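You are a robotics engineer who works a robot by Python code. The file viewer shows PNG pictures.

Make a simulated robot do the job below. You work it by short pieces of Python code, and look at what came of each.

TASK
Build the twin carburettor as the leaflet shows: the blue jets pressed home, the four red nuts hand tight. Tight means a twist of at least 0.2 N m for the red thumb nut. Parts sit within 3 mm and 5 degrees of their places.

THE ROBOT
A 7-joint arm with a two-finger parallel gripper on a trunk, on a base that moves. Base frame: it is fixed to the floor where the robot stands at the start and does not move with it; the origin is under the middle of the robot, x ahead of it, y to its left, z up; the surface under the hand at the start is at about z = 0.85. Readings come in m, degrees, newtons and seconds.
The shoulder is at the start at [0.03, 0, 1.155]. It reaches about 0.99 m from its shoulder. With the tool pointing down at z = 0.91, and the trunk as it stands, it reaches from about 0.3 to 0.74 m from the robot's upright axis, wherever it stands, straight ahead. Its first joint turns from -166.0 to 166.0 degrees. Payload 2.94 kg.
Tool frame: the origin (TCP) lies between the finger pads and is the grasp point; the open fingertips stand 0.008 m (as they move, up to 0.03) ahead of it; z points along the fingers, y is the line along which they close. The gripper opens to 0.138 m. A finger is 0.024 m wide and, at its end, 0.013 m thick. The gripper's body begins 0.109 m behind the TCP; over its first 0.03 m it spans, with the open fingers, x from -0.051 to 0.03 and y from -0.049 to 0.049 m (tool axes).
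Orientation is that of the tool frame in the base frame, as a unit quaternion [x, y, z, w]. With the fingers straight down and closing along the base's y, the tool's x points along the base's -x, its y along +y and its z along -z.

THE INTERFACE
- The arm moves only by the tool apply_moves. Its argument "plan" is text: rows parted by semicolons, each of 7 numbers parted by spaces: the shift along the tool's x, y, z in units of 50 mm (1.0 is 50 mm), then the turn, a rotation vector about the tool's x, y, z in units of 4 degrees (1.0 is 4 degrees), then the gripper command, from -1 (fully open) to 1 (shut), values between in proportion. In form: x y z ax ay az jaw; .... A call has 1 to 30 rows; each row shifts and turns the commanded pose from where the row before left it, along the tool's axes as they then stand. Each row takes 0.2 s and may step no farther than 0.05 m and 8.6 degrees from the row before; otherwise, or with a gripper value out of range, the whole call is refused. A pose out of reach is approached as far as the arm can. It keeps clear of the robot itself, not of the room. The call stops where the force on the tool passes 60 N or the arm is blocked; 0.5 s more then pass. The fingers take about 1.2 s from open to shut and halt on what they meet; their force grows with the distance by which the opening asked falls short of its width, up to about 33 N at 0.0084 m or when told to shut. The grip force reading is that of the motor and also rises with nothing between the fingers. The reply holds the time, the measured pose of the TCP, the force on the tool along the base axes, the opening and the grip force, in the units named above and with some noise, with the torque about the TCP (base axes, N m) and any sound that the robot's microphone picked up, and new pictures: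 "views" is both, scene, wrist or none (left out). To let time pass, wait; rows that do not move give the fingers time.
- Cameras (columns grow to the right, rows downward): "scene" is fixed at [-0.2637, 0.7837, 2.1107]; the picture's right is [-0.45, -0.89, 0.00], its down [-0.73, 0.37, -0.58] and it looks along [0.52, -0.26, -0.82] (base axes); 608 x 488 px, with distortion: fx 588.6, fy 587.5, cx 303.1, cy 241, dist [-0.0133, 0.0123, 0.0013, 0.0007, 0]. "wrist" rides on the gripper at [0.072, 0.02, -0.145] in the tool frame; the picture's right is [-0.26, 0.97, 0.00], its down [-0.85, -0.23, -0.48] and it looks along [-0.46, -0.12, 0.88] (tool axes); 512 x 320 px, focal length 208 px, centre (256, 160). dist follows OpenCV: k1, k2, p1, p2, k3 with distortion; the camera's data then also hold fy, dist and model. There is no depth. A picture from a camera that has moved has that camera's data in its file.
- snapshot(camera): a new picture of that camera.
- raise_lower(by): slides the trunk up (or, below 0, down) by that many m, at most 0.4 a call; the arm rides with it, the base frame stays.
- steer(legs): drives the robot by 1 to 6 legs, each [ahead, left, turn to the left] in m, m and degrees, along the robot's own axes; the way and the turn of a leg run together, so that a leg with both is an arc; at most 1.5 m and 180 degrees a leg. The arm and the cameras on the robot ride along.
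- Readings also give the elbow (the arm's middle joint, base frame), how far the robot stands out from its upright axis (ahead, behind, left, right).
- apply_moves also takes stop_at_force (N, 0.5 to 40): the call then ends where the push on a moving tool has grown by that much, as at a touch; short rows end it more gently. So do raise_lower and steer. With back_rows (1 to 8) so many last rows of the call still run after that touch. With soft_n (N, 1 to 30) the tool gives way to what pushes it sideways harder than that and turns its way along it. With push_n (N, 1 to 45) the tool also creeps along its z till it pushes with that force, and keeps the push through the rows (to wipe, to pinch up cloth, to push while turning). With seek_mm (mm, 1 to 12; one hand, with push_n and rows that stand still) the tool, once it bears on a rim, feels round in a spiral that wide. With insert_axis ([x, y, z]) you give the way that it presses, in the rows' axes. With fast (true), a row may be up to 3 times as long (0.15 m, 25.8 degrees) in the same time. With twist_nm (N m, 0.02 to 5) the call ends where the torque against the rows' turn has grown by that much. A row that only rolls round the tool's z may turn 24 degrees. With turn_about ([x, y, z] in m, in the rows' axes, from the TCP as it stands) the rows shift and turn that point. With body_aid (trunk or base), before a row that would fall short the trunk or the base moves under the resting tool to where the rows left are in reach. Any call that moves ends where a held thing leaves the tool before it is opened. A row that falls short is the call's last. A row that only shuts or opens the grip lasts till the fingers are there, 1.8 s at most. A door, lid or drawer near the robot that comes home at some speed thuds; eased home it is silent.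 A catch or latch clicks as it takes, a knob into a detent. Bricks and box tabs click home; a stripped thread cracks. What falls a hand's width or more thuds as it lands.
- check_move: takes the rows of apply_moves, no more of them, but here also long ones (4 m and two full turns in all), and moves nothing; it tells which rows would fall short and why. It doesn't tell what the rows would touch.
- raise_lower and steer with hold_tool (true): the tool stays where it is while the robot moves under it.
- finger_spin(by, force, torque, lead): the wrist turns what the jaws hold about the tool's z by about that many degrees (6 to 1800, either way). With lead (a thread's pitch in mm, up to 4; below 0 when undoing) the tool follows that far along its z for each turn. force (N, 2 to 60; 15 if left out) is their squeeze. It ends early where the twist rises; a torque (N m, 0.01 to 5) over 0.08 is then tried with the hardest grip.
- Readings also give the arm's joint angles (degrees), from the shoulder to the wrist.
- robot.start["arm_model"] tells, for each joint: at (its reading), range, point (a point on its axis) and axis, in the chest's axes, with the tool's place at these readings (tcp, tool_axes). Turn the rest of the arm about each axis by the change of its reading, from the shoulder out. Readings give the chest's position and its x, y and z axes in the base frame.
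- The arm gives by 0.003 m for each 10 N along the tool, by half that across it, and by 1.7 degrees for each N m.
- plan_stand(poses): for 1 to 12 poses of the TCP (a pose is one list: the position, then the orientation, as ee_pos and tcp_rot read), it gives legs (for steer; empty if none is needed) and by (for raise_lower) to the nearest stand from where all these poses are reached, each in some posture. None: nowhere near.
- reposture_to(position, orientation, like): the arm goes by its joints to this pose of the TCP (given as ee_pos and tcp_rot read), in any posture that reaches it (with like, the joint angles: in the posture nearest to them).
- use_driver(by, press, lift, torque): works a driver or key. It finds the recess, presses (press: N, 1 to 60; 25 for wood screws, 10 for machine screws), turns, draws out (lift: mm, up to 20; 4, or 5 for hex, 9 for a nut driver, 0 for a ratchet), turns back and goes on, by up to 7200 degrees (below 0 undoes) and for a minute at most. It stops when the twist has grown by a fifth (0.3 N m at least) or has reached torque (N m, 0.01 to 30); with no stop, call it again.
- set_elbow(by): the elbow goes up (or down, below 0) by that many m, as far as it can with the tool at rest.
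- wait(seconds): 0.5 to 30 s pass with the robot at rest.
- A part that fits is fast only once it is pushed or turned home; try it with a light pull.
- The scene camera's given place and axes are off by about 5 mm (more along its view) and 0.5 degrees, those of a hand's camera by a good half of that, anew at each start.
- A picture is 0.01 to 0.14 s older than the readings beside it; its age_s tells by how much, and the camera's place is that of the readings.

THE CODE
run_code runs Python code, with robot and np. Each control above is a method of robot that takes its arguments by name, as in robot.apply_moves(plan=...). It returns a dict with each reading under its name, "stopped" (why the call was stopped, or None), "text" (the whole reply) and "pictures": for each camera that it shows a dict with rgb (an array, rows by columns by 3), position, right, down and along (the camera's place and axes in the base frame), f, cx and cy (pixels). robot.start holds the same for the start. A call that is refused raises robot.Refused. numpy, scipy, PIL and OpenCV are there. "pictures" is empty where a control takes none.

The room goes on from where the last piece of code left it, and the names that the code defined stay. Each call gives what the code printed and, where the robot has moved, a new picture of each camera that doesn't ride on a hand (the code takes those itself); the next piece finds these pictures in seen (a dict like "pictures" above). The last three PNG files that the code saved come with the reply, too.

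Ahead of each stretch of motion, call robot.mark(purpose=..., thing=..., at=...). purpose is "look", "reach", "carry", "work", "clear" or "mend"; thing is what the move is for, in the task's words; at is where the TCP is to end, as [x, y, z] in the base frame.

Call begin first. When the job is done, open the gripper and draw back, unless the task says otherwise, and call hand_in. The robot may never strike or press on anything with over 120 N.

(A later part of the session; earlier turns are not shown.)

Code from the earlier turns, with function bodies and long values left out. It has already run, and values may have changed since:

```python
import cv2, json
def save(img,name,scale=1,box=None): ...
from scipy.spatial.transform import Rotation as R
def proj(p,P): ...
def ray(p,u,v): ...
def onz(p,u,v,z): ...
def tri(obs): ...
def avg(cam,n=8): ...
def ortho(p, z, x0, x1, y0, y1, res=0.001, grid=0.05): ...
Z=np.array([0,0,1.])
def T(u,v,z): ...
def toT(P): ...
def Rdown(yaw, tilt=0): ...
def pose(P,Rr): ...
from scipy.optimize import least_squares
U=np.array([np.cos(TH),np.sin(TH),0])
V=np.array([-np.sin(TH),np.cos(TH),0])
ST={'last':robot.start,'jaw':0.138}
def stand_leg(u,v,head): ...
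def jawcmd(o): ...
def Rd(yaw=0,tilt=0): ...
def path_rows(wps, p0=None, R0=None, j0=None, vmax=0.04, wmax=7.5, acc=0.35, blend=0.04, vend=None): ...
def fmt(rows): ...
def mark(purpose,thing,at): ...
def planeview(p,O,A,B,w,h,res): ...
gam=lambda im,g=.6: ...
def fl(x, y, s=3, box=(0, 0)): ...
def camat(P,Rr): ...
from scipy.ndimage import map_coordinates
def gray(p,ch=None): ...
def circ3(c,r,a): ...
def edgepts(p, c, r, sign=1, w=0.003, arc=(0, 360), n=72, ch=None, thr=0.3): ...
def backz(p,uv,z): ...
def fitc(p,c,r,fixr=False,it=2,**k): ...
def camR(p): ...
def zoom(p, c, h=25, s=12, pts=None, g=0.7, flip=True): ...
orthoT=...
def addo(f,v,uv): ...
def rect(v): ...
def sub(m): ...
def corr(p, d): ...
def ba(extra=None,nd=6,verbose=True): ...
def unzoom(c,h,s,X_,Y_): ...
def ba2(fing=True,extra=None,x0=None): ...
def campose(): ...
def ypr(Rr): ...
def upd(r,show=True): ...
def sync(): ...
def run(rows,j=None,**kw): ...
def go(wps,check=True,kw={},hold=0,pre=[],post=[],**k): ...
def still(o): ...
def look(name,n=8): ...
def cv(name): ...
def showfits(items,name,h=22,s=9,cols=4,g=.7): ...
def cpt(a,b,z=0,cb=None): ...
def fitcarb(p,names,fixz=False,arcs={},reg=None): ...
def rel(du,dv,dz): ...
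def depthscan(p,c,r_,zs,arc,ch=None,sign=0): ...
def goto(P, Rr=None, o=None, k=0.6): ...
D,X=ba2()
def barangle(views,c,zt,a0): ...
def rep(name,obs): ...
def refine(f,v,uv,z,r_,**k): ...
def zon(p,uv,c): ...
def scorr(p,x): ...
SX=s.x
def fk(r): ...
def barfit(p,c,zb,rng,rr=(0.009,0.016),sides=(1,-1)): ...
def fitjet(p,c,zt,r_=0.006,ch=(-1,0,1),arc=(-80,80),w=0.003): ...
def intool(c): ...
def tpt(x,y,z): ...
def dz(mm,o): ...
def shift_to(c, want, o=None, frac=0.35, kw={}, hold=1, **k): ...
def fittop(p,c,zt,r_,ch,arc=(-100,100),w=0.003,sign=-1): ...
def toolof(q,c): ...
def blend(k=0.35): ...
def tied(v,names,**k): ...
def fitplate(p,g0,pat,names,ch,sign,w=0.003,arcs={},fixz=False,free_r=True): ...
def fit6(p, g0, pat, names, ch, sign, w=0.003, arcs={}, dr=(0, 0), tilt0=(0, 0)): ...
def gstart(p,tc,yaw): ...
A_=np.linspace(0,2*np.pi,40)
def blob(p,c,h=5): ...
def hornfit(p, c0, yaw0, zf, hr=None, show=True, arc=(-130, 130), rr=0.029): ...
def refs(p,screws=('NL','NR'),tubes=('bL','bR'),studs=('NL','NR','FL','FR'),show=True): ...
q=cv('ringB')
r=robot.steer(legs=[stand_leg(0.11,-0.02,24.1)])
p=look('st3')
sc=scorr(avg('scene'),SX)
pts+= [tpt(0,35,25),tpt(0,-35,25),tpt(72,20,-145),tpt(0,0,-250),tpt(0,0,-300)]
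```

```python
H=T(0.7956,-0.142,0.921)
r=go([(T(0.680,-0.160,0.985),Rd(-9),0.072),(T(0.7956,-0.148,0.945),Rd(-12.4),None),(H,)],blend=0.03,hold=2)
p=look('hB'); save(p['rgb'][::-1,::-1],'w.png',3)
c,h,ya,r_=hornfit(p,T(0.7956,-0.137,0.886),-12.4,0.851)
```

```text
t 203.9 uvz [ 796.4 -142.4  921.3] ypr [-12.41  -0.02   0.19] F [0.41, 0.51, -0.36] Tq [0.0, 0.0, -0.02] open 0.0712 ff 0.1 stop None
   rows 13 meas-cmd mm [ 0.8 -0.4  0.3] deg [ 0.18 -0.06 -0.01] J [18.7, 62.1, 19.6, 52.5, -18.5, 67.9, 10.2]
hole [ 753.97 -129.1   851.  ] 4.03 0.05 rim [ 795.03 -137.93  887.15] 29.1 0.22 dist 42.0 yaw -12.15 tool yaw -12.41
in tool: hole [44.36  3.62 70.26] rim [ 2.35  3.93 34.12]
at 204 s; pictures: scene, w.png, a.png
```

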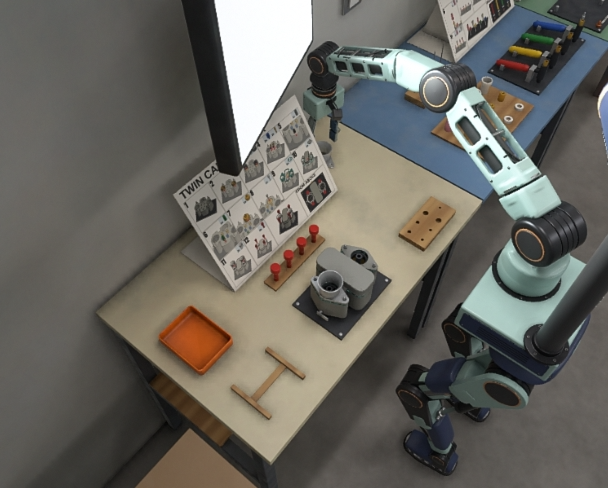

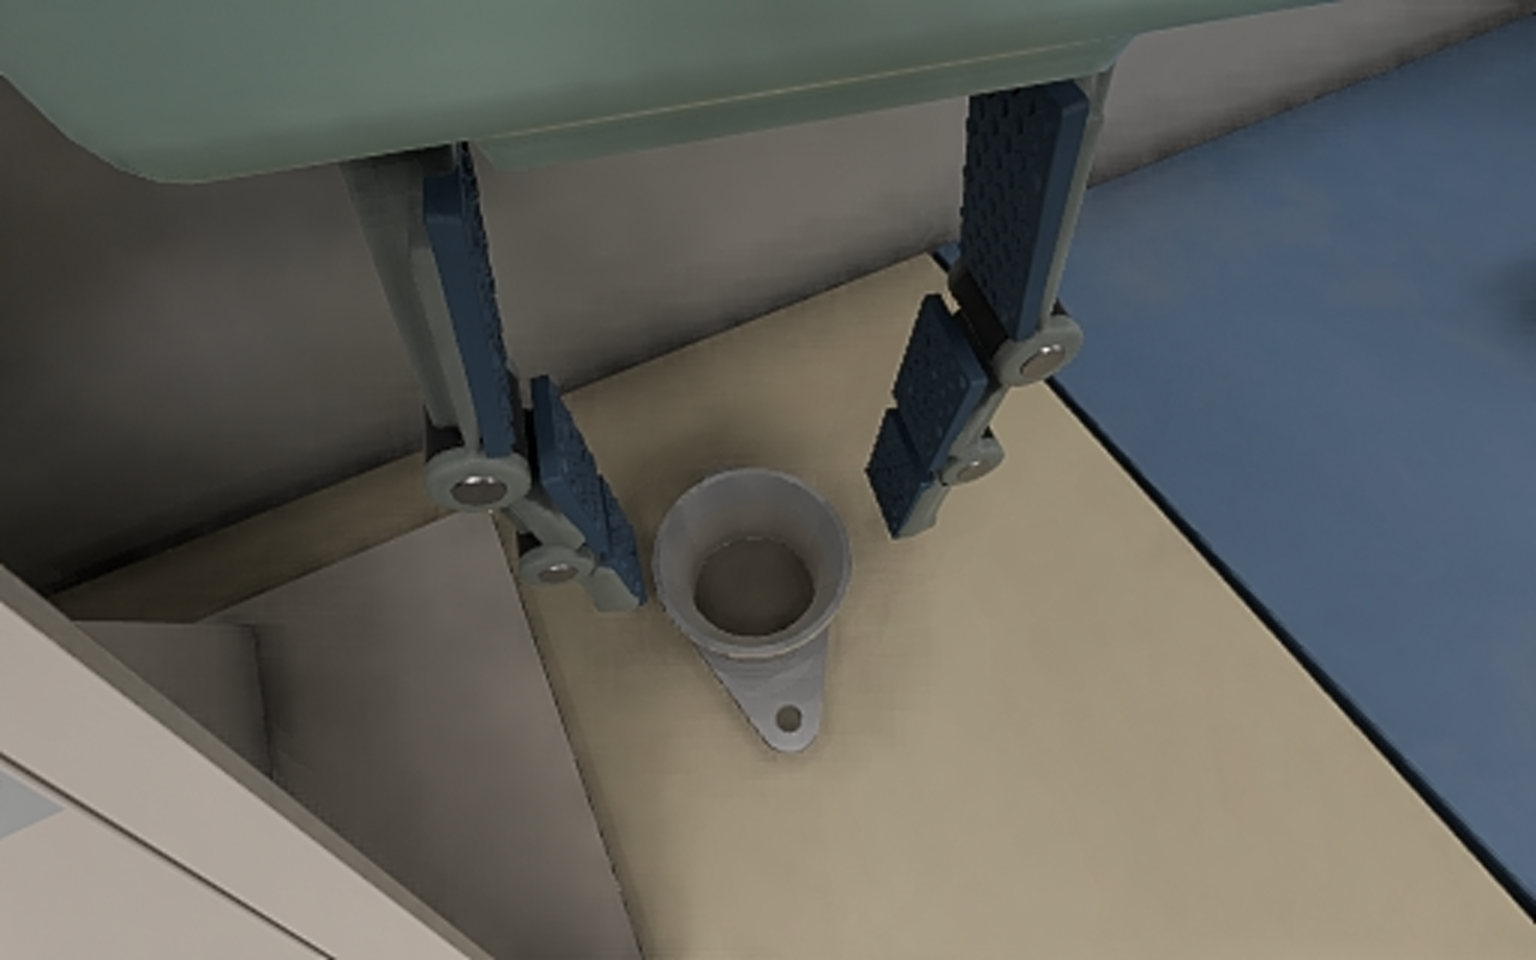

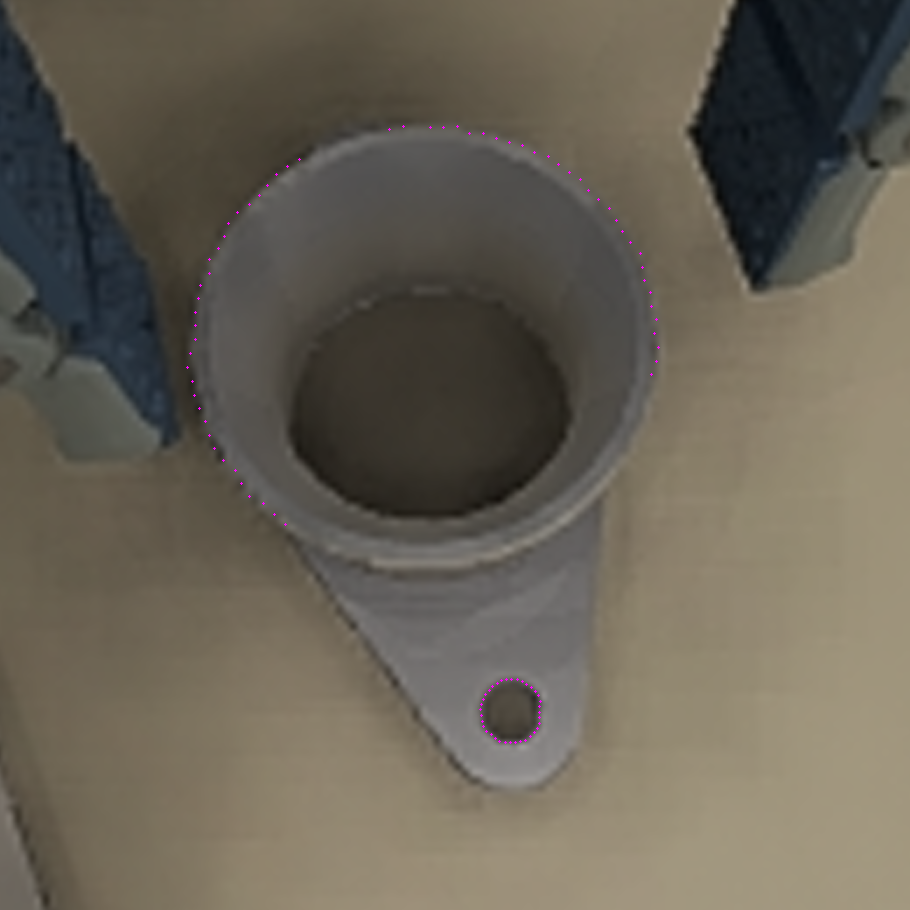

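```python
d=ST['R'].apply((intool(c)-np.array([0,-0.4,14.5]))/1000)
r=go([(ST['pc']+np.r_[d[:2],d[2]*0.25],R.from_euler('z',0.2,degrees=True)*ST['Rc'],0.069),(ST['pc']+d,None,0.067)],blend=0.003,hold=0,post=[still(0.051)])
p=look('hBb'); save(p['rgb'][::-1,::-1],'w.png',2)
c,h,ya,r_=hornfit(p,c,-12.2,0.851,arc=(-60,60))
```

```text
t 205.6 uvz [ 794.7 -136.   901.1] ypr [-12.36   0.16   0.04] F [0.6, 0.0, 0.1] Tq [-0.03, 0.01, 0.01] open 0.0581 ff 19.6 stop None
   rows 3 meas-cmd mm [ 0.4  1.2 -0.3] deg [ 0.07  0.14 -0.16] J [18.3, 63.1, 19.1, 54.1, -18.6, 65.5, 11.0]
hole [ 754.22 -127.53  851.  ] 4.09 0.07 rim [ 795.36 -135.98  888.22] 28.6 0.23 dist 42.0 yaw -11.61 tool yaw -12.36
in tool: hole [41.22 -0.45 50.2 ] rim [-0.67  0.13 12.87]
at 206 s; pictures: scene, w.png, a.png
```

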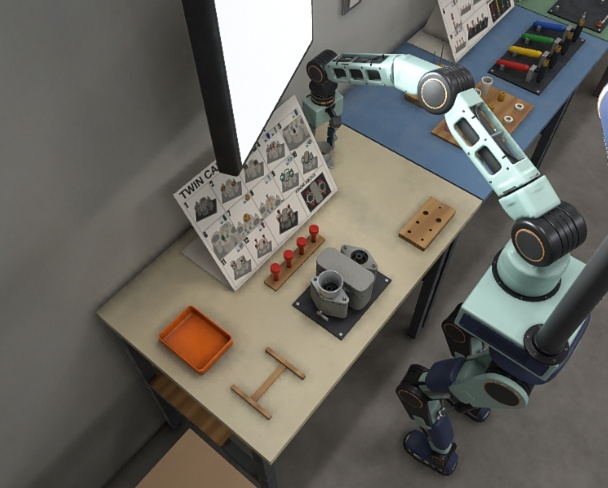

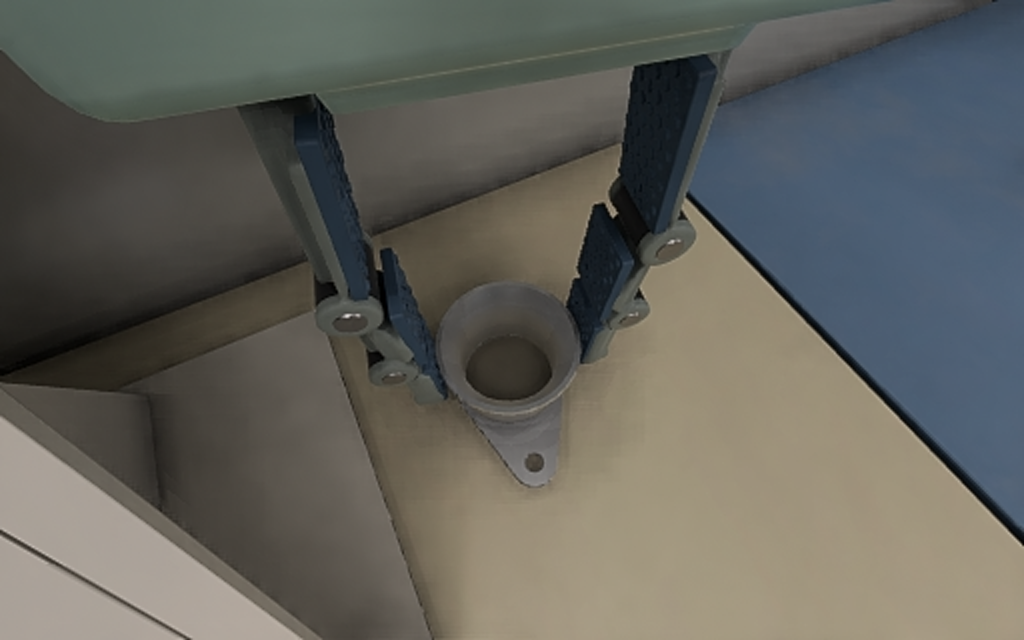

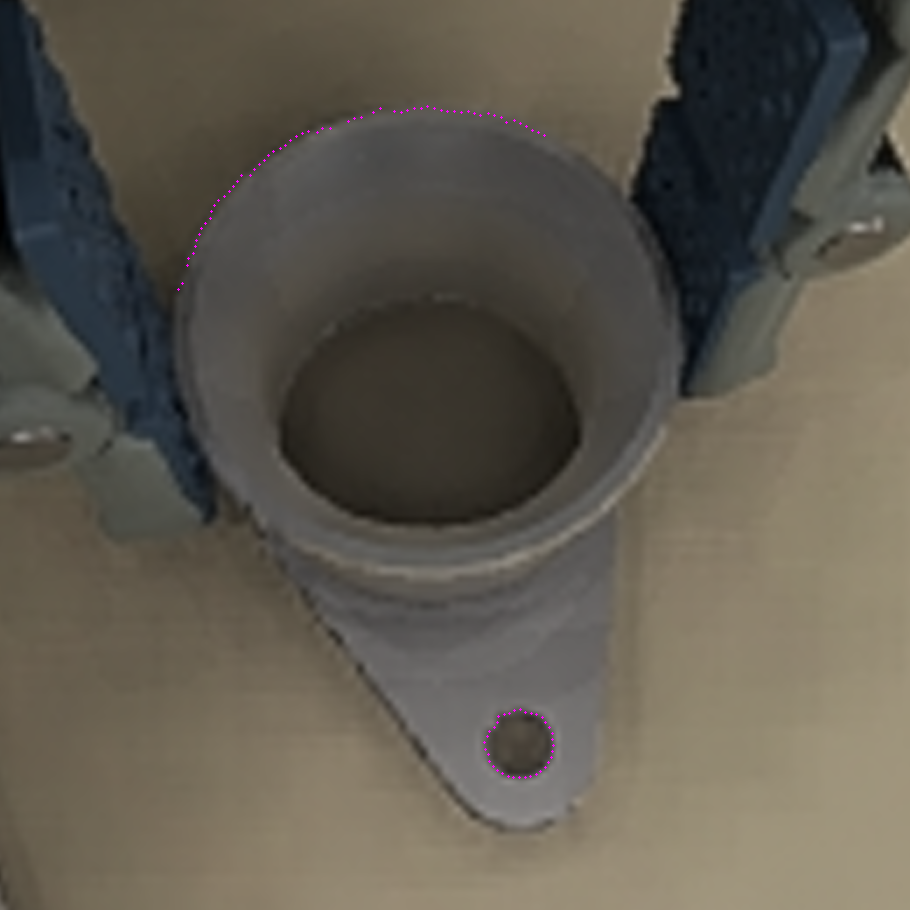

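```python
HIN={'hole':toolof(p,h),'rim':np.array([-0.75,-0.3,13.9])}
H=cpt(-0.0007,-0.0585,0); H[2]=0.965+0.0537
mark('carry','air horn',np.r_[H[:2],0.9395+0.0537])
r=go([(T(0.788,-0.150,0.935),None,None),(T(0.630,-0.145,0.990),Rd(-9),None),(np.r_[H[:2]-0.012*V[:2],1.036],Rd(-0.5),None),(H,)],blend=0.04,hold=3)
p=look('hBc'); save(p['rgb'][::-1,::-1],'w.png',3)
o=refs(p,studs=('NL','NR','FL'))
c,h,ya,r_=hornfit(p,tpt(*HIN['rim']),-0.4,tpt(*HIN['hole'])[2],hr=0.0363,arc=(-60,60))
print('target hole',toT(cpt(-0.042,-0.058))*1000,'centre',toT(cpt(0,-0.058))*1000)
```

```text
t 209.3 uvz [ 475.1  132.  1017.6] ypr [-0.61  0.01  0.15] F [0.23, 0.04, -0.92] Tq [-0.02, 0.01, -0.01] open 0.0581 ff 19.4 stop None
   rows 18 meas-cmd mm [-0.1 -0.5 -1.1] deg [ 0.15  0.01 -0.11] J [8.5, 10.9, 36.3, 124.5, -8.7, 46.9, 33.8]
screw NL [-0.67  0.  ] 0.0037 0.19
screw NR [ 0.36 -0.03] 0.0029 0.12
tube bL [ 1.2  -0.81] 0.0045 0.07
tube bR [0.82 0.07] 0.0047 0.1
hole [433.98 132.14 967.44] 4.12 0.1 rim [ 477.73  131.73 1003.74] 27.89 0.2 dist 43.75 yaw -0.54 tool yaw -0.61
in tool: hole [41.15 -0.44 50.2 ] rim [-2.59 -0.3  13.89]
target hole [433.92633069 133.27243164 931.3       ] centre [475.92545495 133.00120936 931.3       ]
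at 209 s; pictures: scene, w.png, b.png, a.png
```

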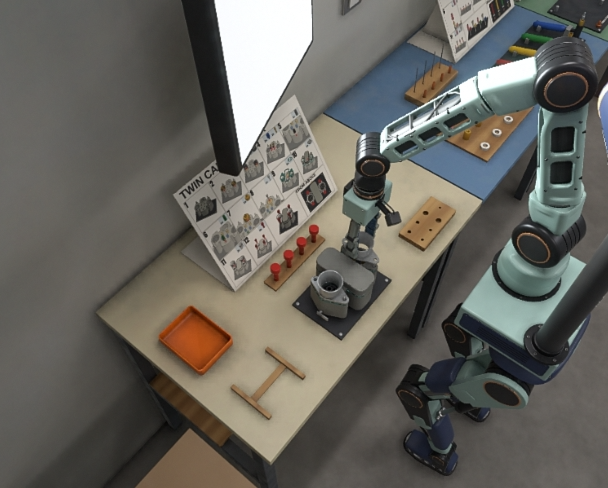

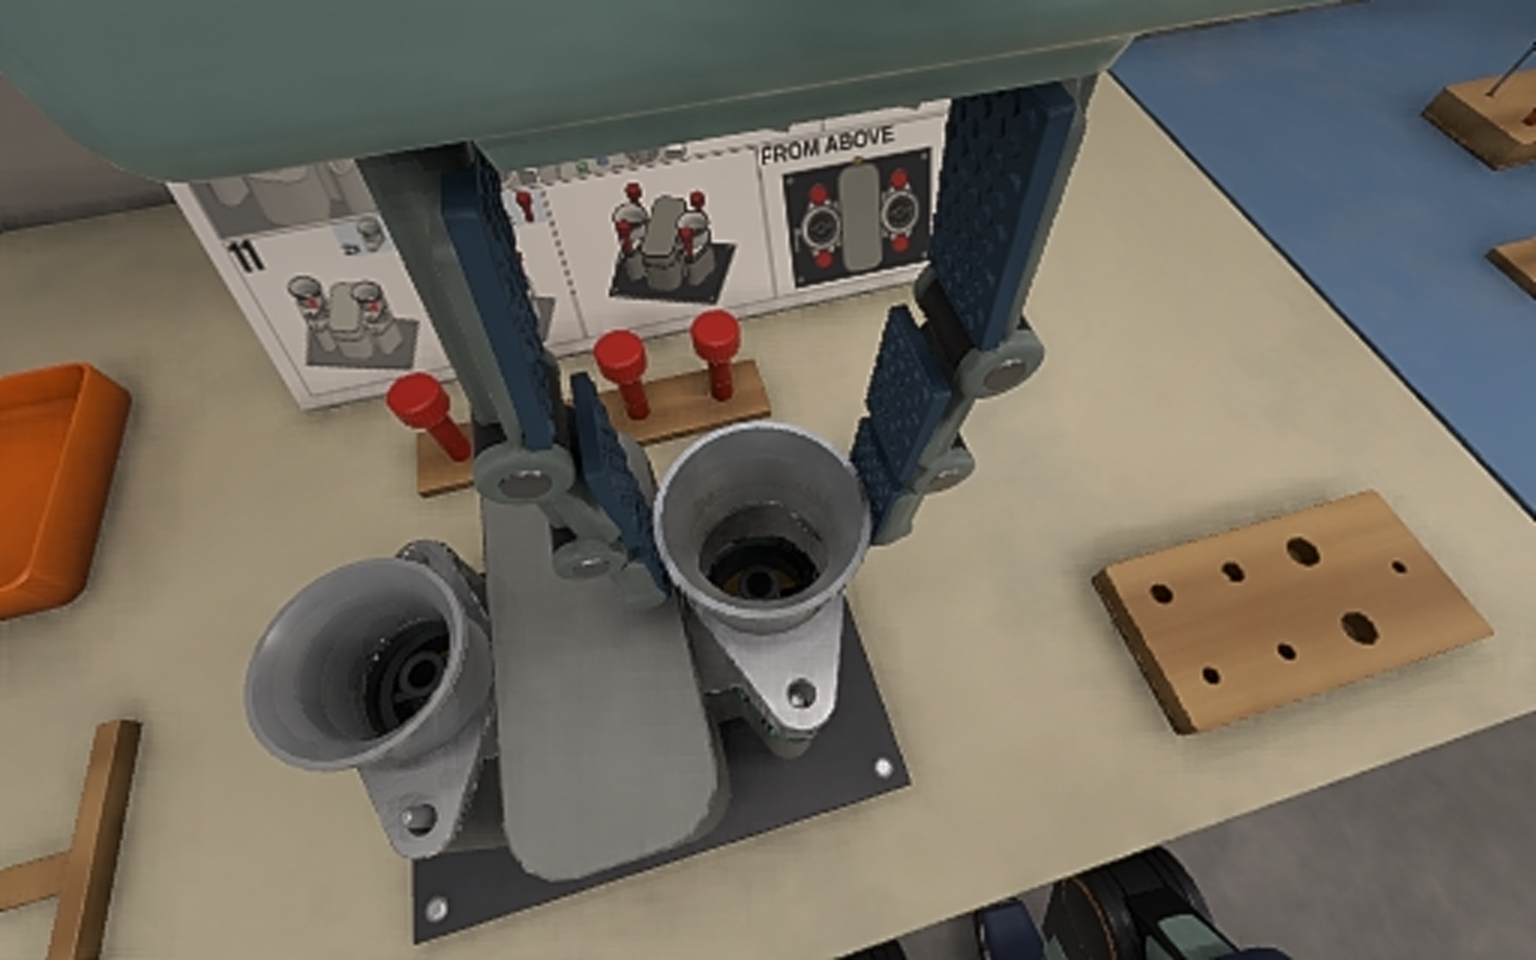

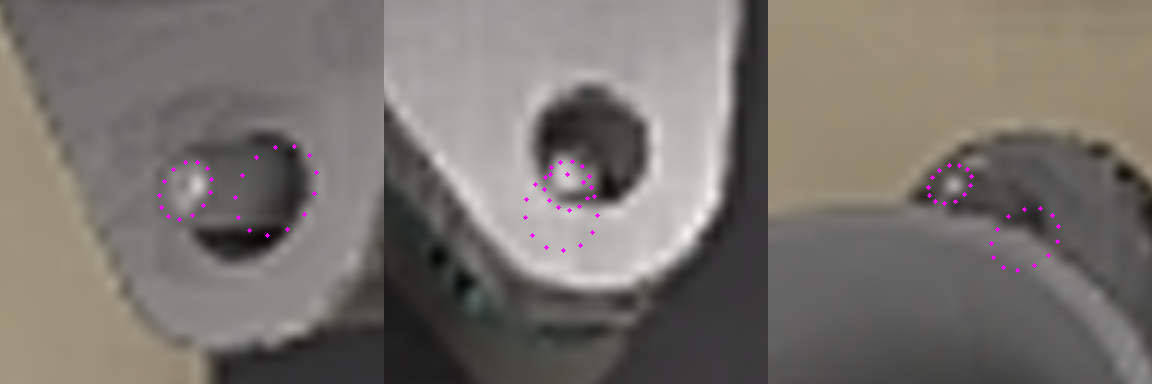

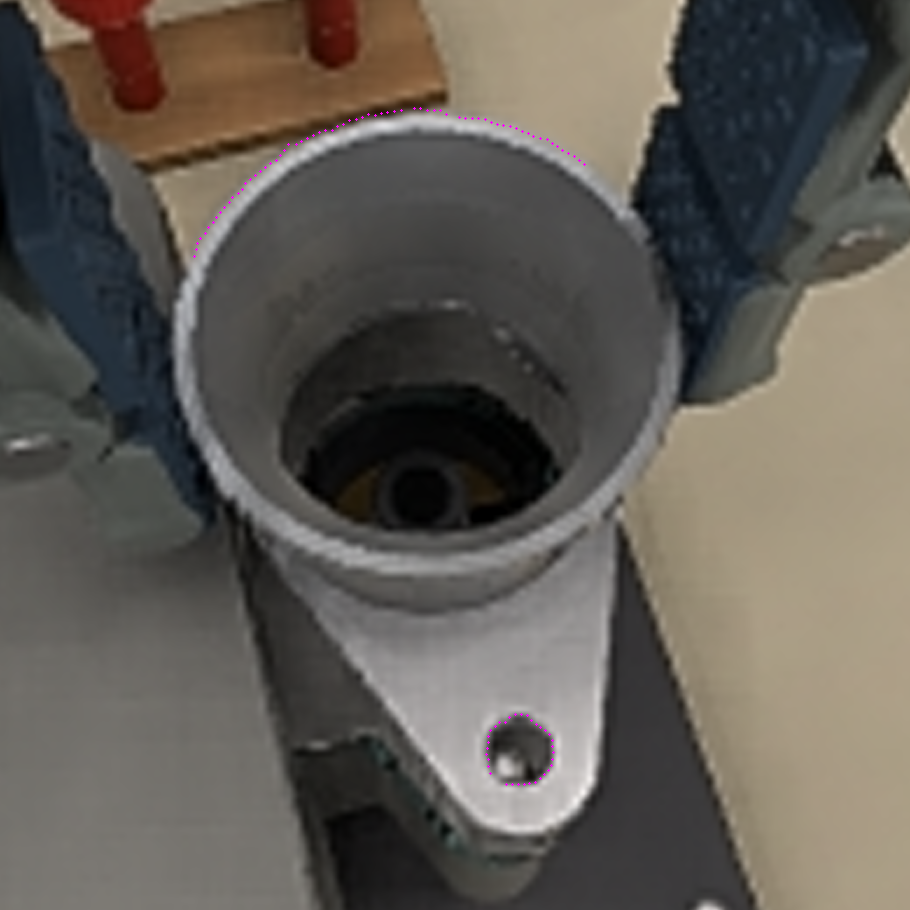

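```python
Rn=R.from_euler('z',0.1,degrees=True)*ST['Rc']
r=go([(rel(0.3,1.0,-1.5),Rn,None),(rel(0.3,1.0,-25.5),None,None)],blend=0.0005,vmax=0.008,acc=0.5,hold=2,kw=dict(stop_at_force=5))
p=look('hBd'); save(p['rgb'][::-1,::-1],'w.png',3)
print('underside',ST['p'][2]*1000-53.7)
```

```text
t 211.0 uvz [476.4 133.3 992. ] ypr [-0.74 -0.04  0.11] F [0.02, 0.32, -0.16] Tq [0.0, 0.02, -0.01] open 0.0581 ff 19.9 stop None
   rows 7 meas-cmd mm [ 0.9 -0.2 -1.2] deg [ 0.11 -0.04 -0.34] J [9.3, 14.7, 37.9, 125.8, -13.0, 43.2, 37.9]
underside 938.315533828714
at 211 s; pictures: scene, w.png
```

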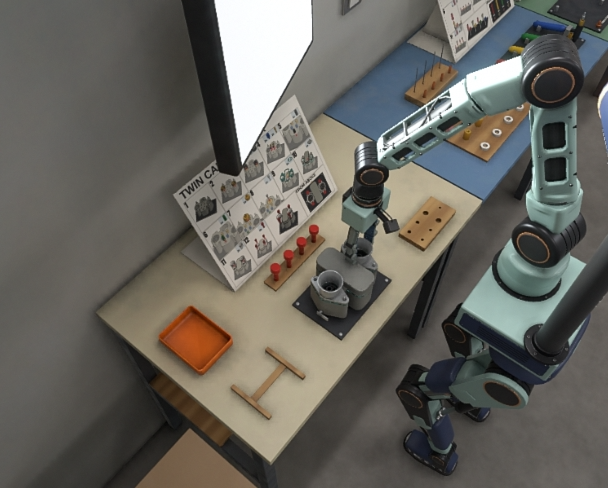

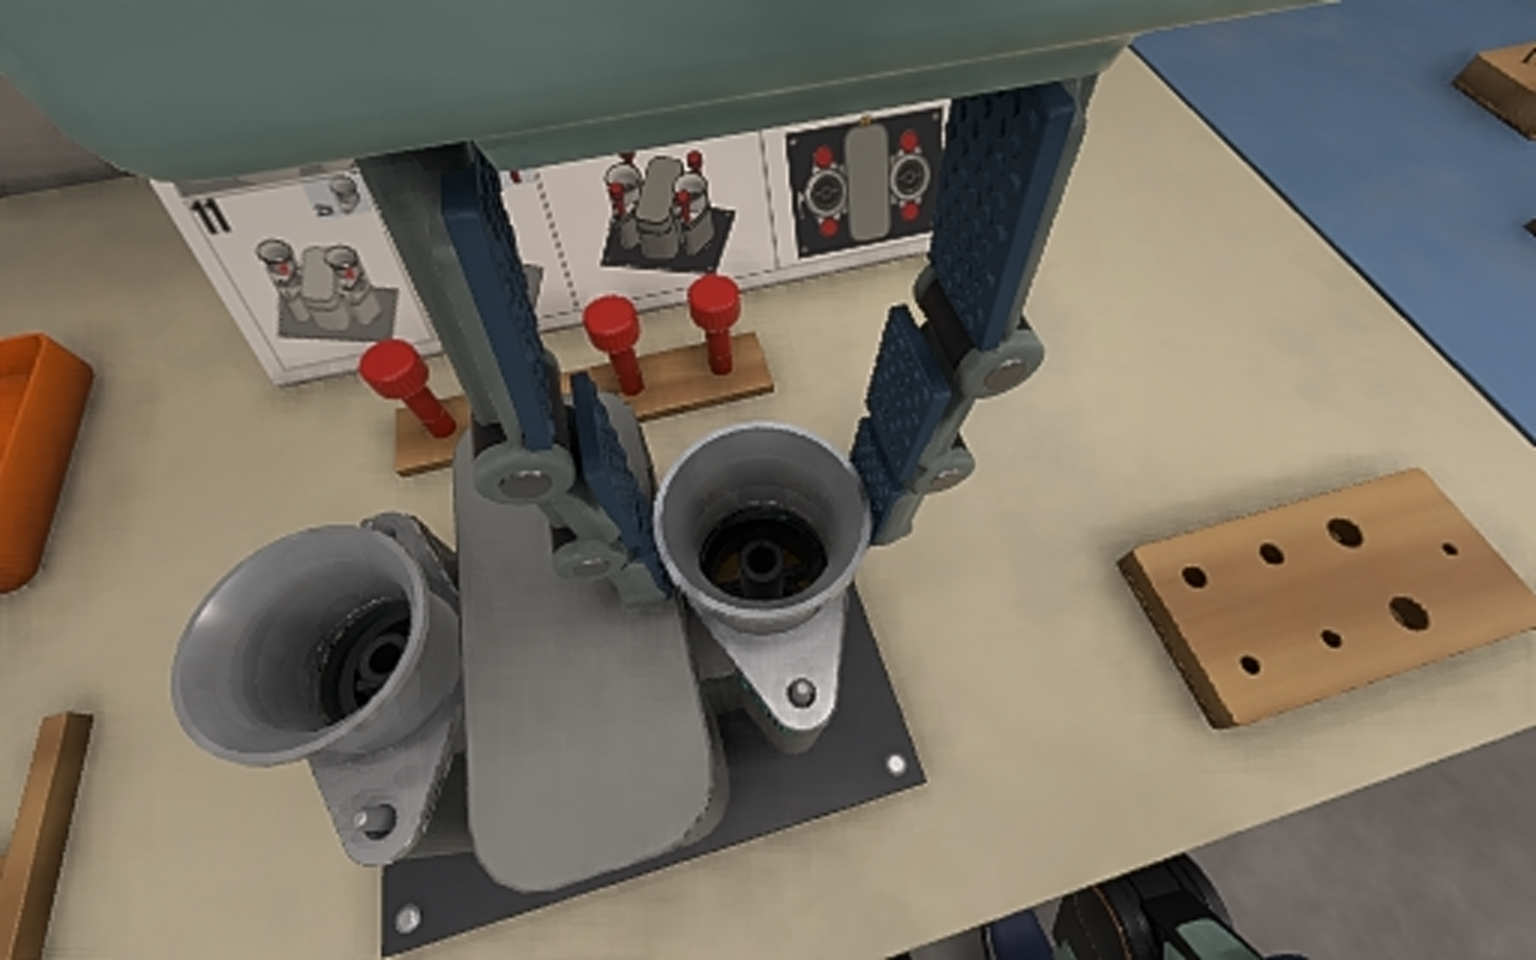

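```python
RED=(1,-0.5,-0.5)
def nutmodel(c,zt,rh=0.0115,hh=0.013,rs=0.0055,zb=0.8575):
    top=np.r_[c[:2],zt]
    return np.vstack([circ3(top,rh,A_),circ3(top-[0,0,hh],rh,A_),circ3(np.r_[c[:2],zb],rs,A_[::2])])
# triangulate the tops and feet
O={'hA':{'top':(193,556),'foot':(336,613)},'hAb':{'top':(140,520),'foot':(305,592)},'gag':{'top':(878,301),'foot':(860,385)},'st3':{'top':(293,427),'foot':(357,479)},'hBd':{'top':(715,293),'foot':(720,368)}}
for k in ('top','foot'):
    X,res=tri([(cv(n),*fl(*O[n][k])) for n in O]); print(k,(toT(X)*1000).round(1),res)
ims=[]
c=T(0.626,0.114,0.88)
for n in O:
    q=cv(n); hh=55 if n in('hA','hAb') else 30
    im=zoom(q,proj(q,c+[0,0,0.008]),h=hh,s=7 if hh==55 else 13,pts=None,g=0.8); ims.append(cv2.resize(im,(600,600)))
save(np.vstack([np.hstack(ims[:3]),np.hstack(ims[3:]+[ims[0]*0])]),'a.png',0.9)
```

```text
top [624.9 115.5 910.3] [0.7, 0.2, 0.9, 0.6, 1.0]
foot [626.4 115.6 853.3] [0.9, 0.4, 1.7, 2.0, 0.4]
at 211 s; pictures: a.png
```

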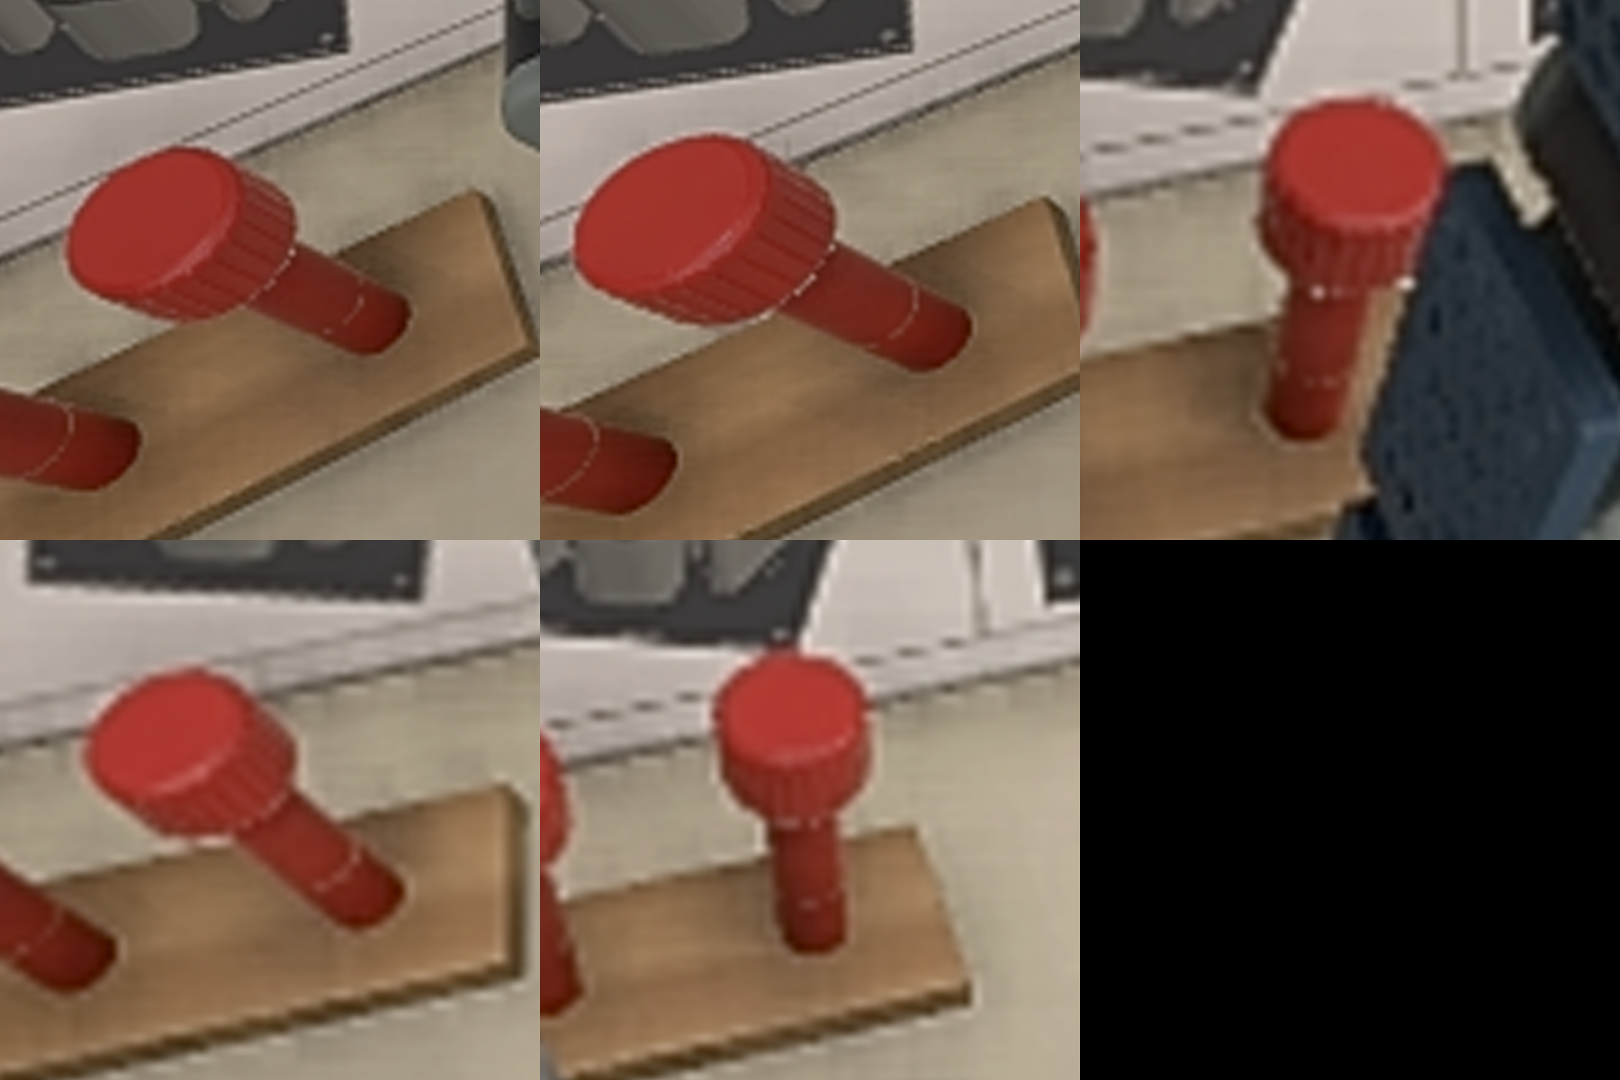

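```python
from scipy.spatial import ConvexHull
def redness(q):
    im=q['rgb'].astype(float); return (im[...,0]-im[...,1])/(im[...,0]+im[...,1]+10)
AA=np.linspace(0,2*np.pi,48,endpoint=False)
def hulls(q,top,ax,sh):
    rh,hh,rs,L=sh; e1=np.cross(V,ax); e1/=np.linalg.norm(e1); e2=np.cross(ax,e1); cs=np.cos(AA)[:,None]*e1+np.sin(AA)[:,None]*e2
    h1=proj(q,np.vstack([top+(rh-0.0006)*cs,top-0.0006*ax+rh*cs,top-hh*ax+rh*cs])); h2=proj(q,np.vstack([top-hh*ax+rs*cs,top-L*ax+rs*cs]))
    return ConvexHull(h1),ConvexHull(h2)
def sdist(H,e): return (e@H.equations[:,:2].T+H.equations[:,2]).max(1)
def nutedges(q,top,ax,sh,w=3.0,mask=None):
    Hs=hulls(q,top,ax,sh); im=q['rgb'].astype(float); G=im[...,0]-im[...,1]; Rn=redness(q); out=[]
    for i,H in enumerate(Hs):
        Vx=H.points[H.vertices]; Vx=np.vstack([Vx,Vx[:1]]); s=np.r_[0,np.cumsum(np.linalg.norm(np.diff(Vx,axis=0),axis=1))]; t=np.arange(0,s[-1],0.7)
        P=np.stack([np.interp(t,s,Vx[:,k]) for k in (0,1)],1); Tn=np.roll(P,-1,0)-np.roll(P,1,0); N=np.stack([Tn[:,1],-Tn[:,0]],1); N/=np.linalg.norm(N,axis=1)[:,None]
        keep=sdist(Hs[1-i],P)>1.5
        ss=np.linspace(-w,w,41)
        for a,n in zip(P[keep],N[keep]):
            L_=a+ss[:,None]*n
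            if L_[:,0].min()<0 or L_[:,0].max()>511 or L_[:,1].min()<0 or L_[:,1].max()>319: continue
            rv=map_coordinates(Rn,[L_[:,1],L_[:,0]],order=1)
            if rv[:6].mean()<0.33 or rv[-6:].mean()>0.25: continue
            # mixing fraction between inner and outer colour
            C=np.stack([map_coordinates(im[...,k],[L_[:,1],L_[:,0]],order=1) for k in range(3)],1)
            ci,co=C[:6].mean(0),C[-6:].mean(0); f=(C-ci)@(co-ci)/((co-ci)@(co-ci)); k=np.where((f[:-1]<.5)&(f[1:]>=.5))[0]
            if len(k)==0: continue
            k=k[-1]; x=ss[k]+(0.5-f[k])/(f[k+1]-f[k])*(ss[1]-ss[0]); pt=a+x*n
            if mask is None or mask(pt): out.append(pt)
    return np.array(out)
def nutres(q,e,top,ax,sh):
    H1,H2=hulls(q,top,ax,sh); return np.minimum(sdist(H1,e),sdist(H2,e))
names=['hA','hAb','gag','st3','hBd','cod','hBc']
top0=T(0.625,0.1152,0.910); sh=np.array([0.0118,0.014,0.0055,0.0565]); offs={n:np.zeros(3) for n in names}
for it in range(3):
    E={n:nutedges(cv(n),top0+offs[n],Z,sh) for n in names}; Qs={n:cv(n) for n in names}
    def f(x):
        s_=sh+x[3:7]*1e-3; out=[]
        for i,n in enumerate(names):
            o=offs[n]+x[7+3*i:10+3*i]*1e-3; out+= [nutres(Qs[n],E[n],top0+x[:3]*1e-3+o,Z,s_),o*1e3*0.8]
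        return np.concatenate(out)
    s=least_squares(f,np.zeros(7+3*len(names)),loss='soft_l1',f_scale=0.3,diff_step=None,x_scale=1.0)
    top0=top0+s.x[:3]*1e-3; sh=sh+s.x[3:7]*1e-3
    for i,n in enumerate(names): offs[n]=offs[n]+s.x[7+3*i:10+3*i]*1e-3
    print((toT(top0)*1000).round(2),(sh*1000).round(2),np.median(abs(s.fun)).round(3))
print({n:(toT(o)*1000).round(1).tolist() for n,o in offs.items()})
NSH=sh.copy()
ims=[]
for n in ['hA','hAb','hBd']:
    q=cv(n); hh=55 if n in('hA','hAb') else 30; H1,H2=hulls(q,top0+offs[n],Z,sh)
    im=zoom(q,proj(q,top0-[0,0,0.022]),h=hh,s=7 if hh==55 else 13,pts=np.vstack([H1.points[H1.vertices],H2.points[H2.vertices]]),g=0.8); ims.append(cv2.resize(im,(600,600)))
save(np.hstack(ims),'a.png',0.9)
```

```text
[626.14 115.5  910.52] [12.36 12.64  6.31 55.94] 0.134
[626.   115.41 910.96] [12.32 12.93  6.35 56.13] 0.146
[626.01 115.41 910.96] [12.32 12.93  6.35 56.13] 0.146
{'hA': [-0.3, -0.3, 0.6], 'hAb': [-0.4, -0.2, 0.4], 'gag': [0.1, 0.1, -1.7], 'st3': [0.7, -0.2, 0.2], 'hBd': [0.1, -0.0, -0.4], 'cod': [0.4, 1.1, 0.0], 'hBc': [-0.1, -0.1, -0.2]}
at 211 s; pictures: a.png
```

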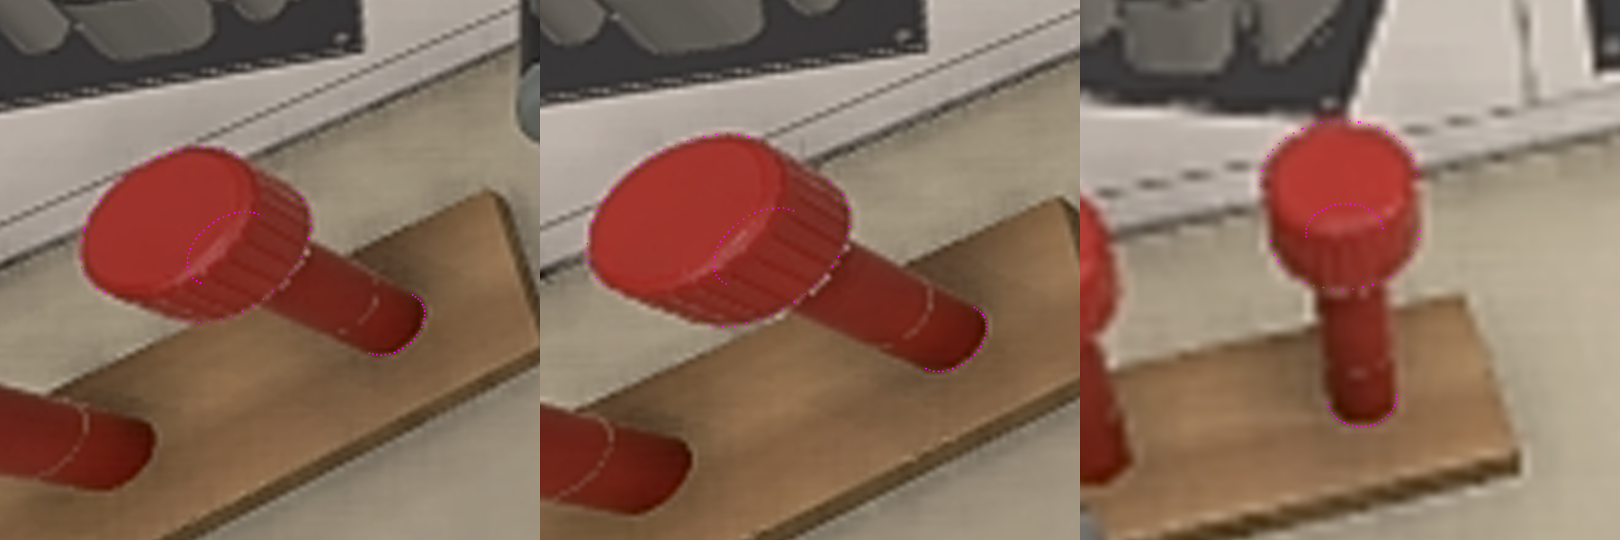

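```python
blend()
mark('clear','air horn',ST['p']+[0,0,0.03])
r=run([still(0.069)])
mark('reach','red nut',T(0.626,0.1154,0.926))
H=T(0.626,0.1154,0.948)
r=go([(rel(0,0,32),None,0.068),(T(0.600,0.118,1.010),Rd(0),0.040),(H+[0,0,0.022],None,0.036),(H,)],blend=0.018,hold=2)
p=look('n1'); save(p['rgb'][::-1,::-1],'w.png',3)
def nutfit(p,top,ax=None,tilt=False,fixz=True,show=True,mask=None):
    ax=Z if ax is None else ax; top=np.array(top,float)
    for it in range(3):
        e=nutedges(p,top,ax,NSH,w=4.0 if it==0 else 3.0,mask=mask)
        def f(x):
            a=ax+(x[3]*U+x[4]*V)*0.01*tilt; a=a/np.linalg.norm(a)
            return np.r_[nutres(p,e,top+x[:3]*1e-3,a,NSH),x[2]*(30 if fixz else 0.3),x[3:]*0.1]
        s=least_squares(f,np.zeros(5),loss='soft_l1',f_scale=0.3); top=top+s.x[:3]*1e-3; ax=ax+(s.x[3]*U+s.x[4]*V)*0.01*tilt; ax=ax/np.linalg.norm(ax)
    bot=top-NSH[3]*ax
    print('nut top',(toT(top)*1000).round(2),'bottom',(toT(bot)*1000).round(2),'tilt',np.degrees(toT(ax)[:2]).round(2),'n',len(e),'res',np.median(abs(s.fun[:len(e)])).round(2),'| in tool',toolof(p,top).round(2),toolof(p,bot).round(2))
    if show:
        H1,H2=hulls(p,top,ax,NSH); save(zoom(p,proj(p,top-0.02*ax),h=36,s=12,pts=np.vstack([H1.points[H1.vertices],H2.points[H2.vertices]]),g=0.9),'a.png',1)
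    return top,ax
top,ax=nutfit(p,T(0.626,0.1154,0.911))
t2,a2=nutfit(p,top,tilt=True,fixz=False,show=False)
```

```text
t 211.6 uvz [474.6 132.6 993. ] ypr [-0.28  0.05  0.3 ] F [0.21, 0.07, -0.43] Tq [-0.03, -0.02, -0.01] open 0.0693 ff 0.0 stop None
   rows 1 meas-cmd mm [-1.2 -0.8  0.3] deg [0.27 0.06 0.21] J [9.3, 14.7, 38.0, 125.8, -13.0, 43.2, 37.4]
t 214.0 uvz [627.9 115.9 947.9] ypr [0.28 0.16 0.11] F [0.31, -0.17, -0.06] Tq [0.0, -0.02, -0.03] open 0.0357 ff 0.0 stop None
   rows 10 meas-cmd mm [ 1.9  0.5 -0.1] deg [0.11 0.16 0.28] J [6.7, 37.4, 30.4, 99.8, -23.7, 49.4, 34.0]
nut top [627.44 115.09 911.  ] bottom [627.44 115.09 854.87] tilt [0. 0.] n 135 res 0.19 | in tool [ 0.38 -0.88 36.86] [ 0.22 -0.99 92.98]
nut top [629.38 114.62 907.16] bottom [628.16 114.76 851.04] tilt [ 1.25 -0.14] n 136 res 0.18 | in tool [-1.56 -1.37 40.69] [-0.5  -1.34 96.81]
at 214 s; pictures: scene, w.png, a.png
```

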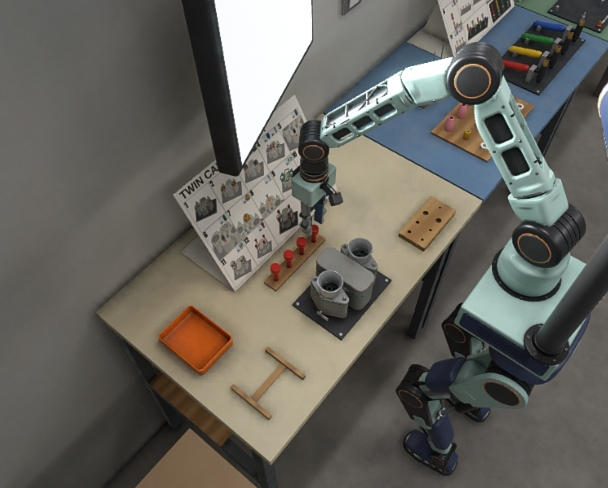

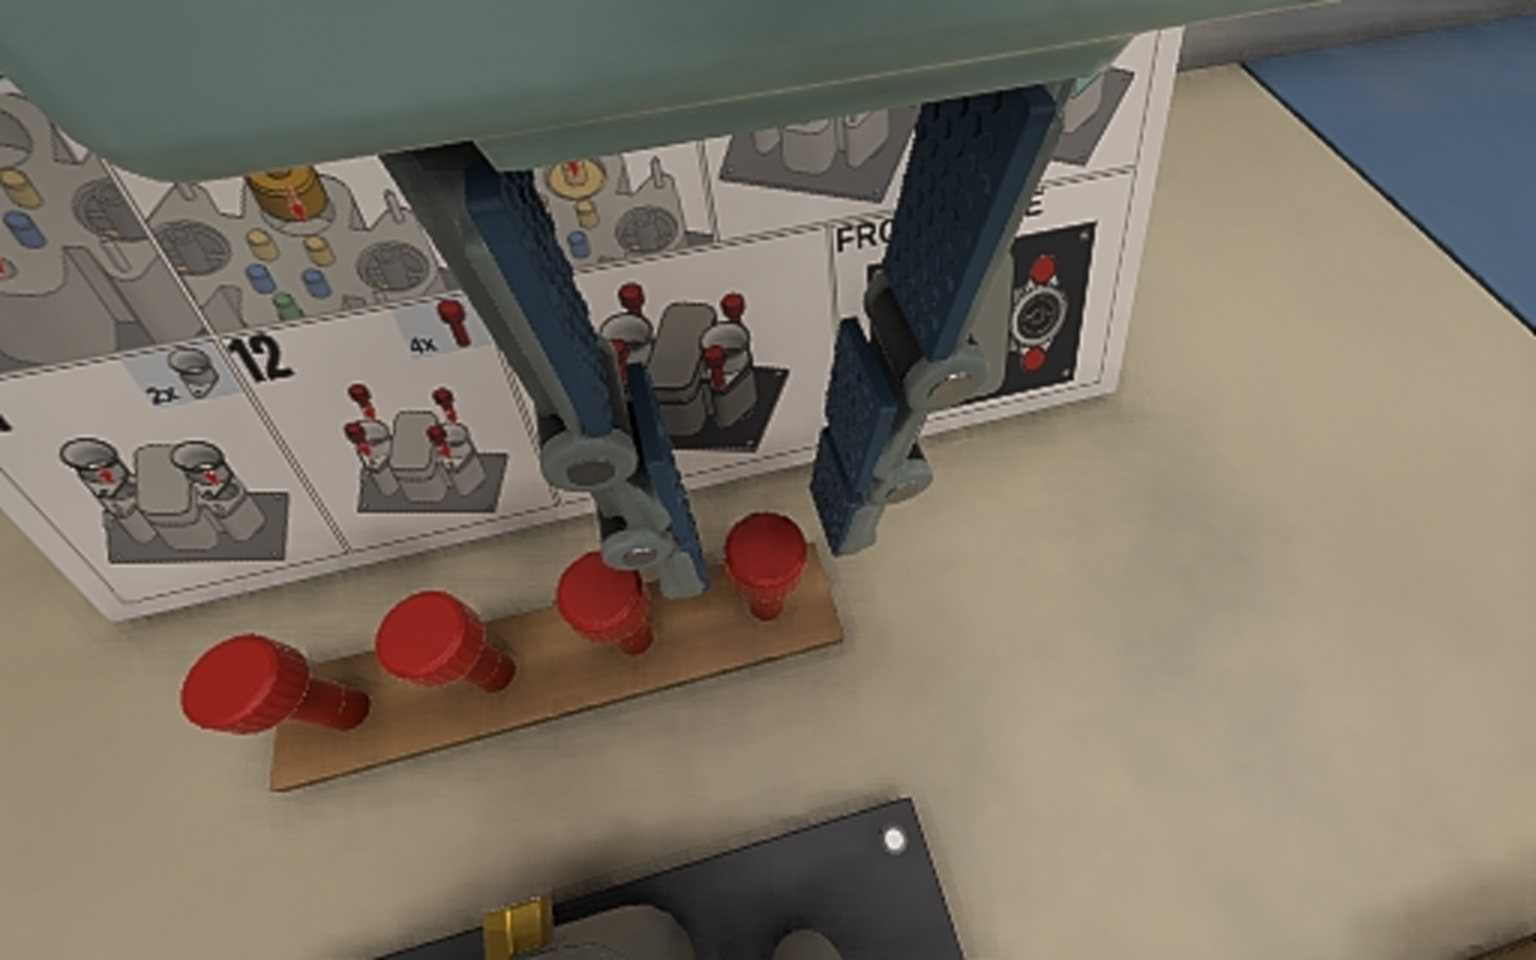

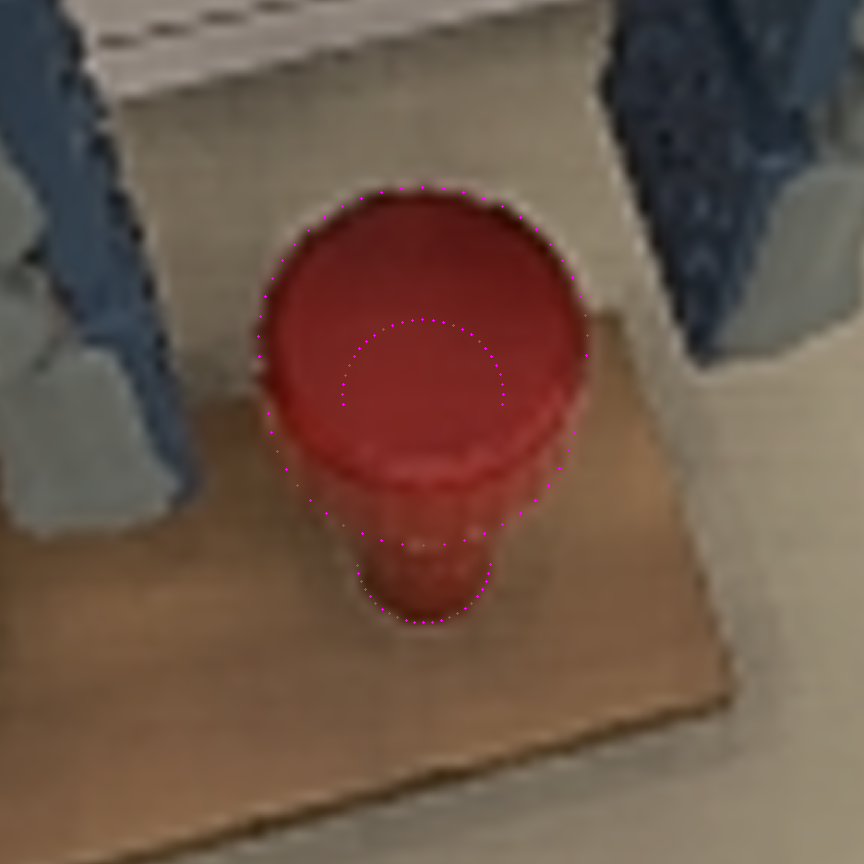

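```python
def ony(p,px,y):
    o,d=ray(p,*fl(*px)); o=toolof(p,o); d=p['Rt'].inv().apply(d); return o+d*(y-o[1])/d[1]
print(ony(p,(836,556),-0.4-17.85),ony(p,(811,490),-0.4-17.85))
print(robot.start['arm_model'])
print(D)
NUT=[top]
for v in (0.1654,0.2154,0.2654):
    t,a=nutfit(p,T(0.627,v,0.911),show=False); NUT.append(t)
```

```text
[ 11.96462895 -18.25        26.79207607] [-10.93900196 -18.25        29.28264581]
{'at': [17.52, 4.96, 22.64, 106.05, -2.05, 69.38, 5.77], 'range': [[-164.0, 164.0], [-84.0, 118.0], [-147.0, 147.0], [2.0, 147.0], [-164.0, 164.0], [-115.0, 115.0], [-172.0, 172.0]], 'point': [[0.03, 0.0, -0.14], [0.03, 0.0, 0.0], [0.0389, -0.0028, 0.1076], [0.0937, -0.0063, 0.3559], [0.21, 0.0042, 0.3485], [0.4317, 0.0266, 0.2647], [0.4317, 0.0266, 0.1947]], 'axis': [[0.0, 0.0, -1.0], [0.301, 0.9536, 0.0], [0.0825, -0.026, 0.9963], [-0.0879, 0.9956, 0.0333], [0.9312, 0.094, -0.3521], [-0.1005, 0.9949, -0.0001], [0.0, -0.0001, -1.0]], 'slides': [False, False, False, False, False, False, False], 'tcp': [0.4317, 0.0266, -0.0073], 'tool_axes': [[-1.0, 0.0, 0.0], [0.0, 1.0, -0.0001], [0.0, -0.0001, -1.0]]}
[-0.00409829 -0.00208533  0.00650984  0.00082998 -0.00063431  0.00387432]
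nut top [627.74 165.04 911.  ] bottom [627.74 165.04 854.87] tilt [0. 0.] n 124 res 0.16 | in tool [-0.16 49.06 36.95] [-0.32 48.95 93.08]
nut top [628.22 214.91 911.  ] bottom [628.22 214.91 854.87] tilt [0. 0.] n 175 res 0.12 | in tool [-0.88 98.93 37.05] [-1.04 98.82 93.18]
nut top [628.47 264.84 911.  ] bottom [628.47 264.84 854.87] tilt [0. 0.] n 220 res 0.13 | in tool [ -1.37 148.86  37.15] [ -1.53 148.75  93.27]
at 214 s; pictures: none, as the robot has not moved
```

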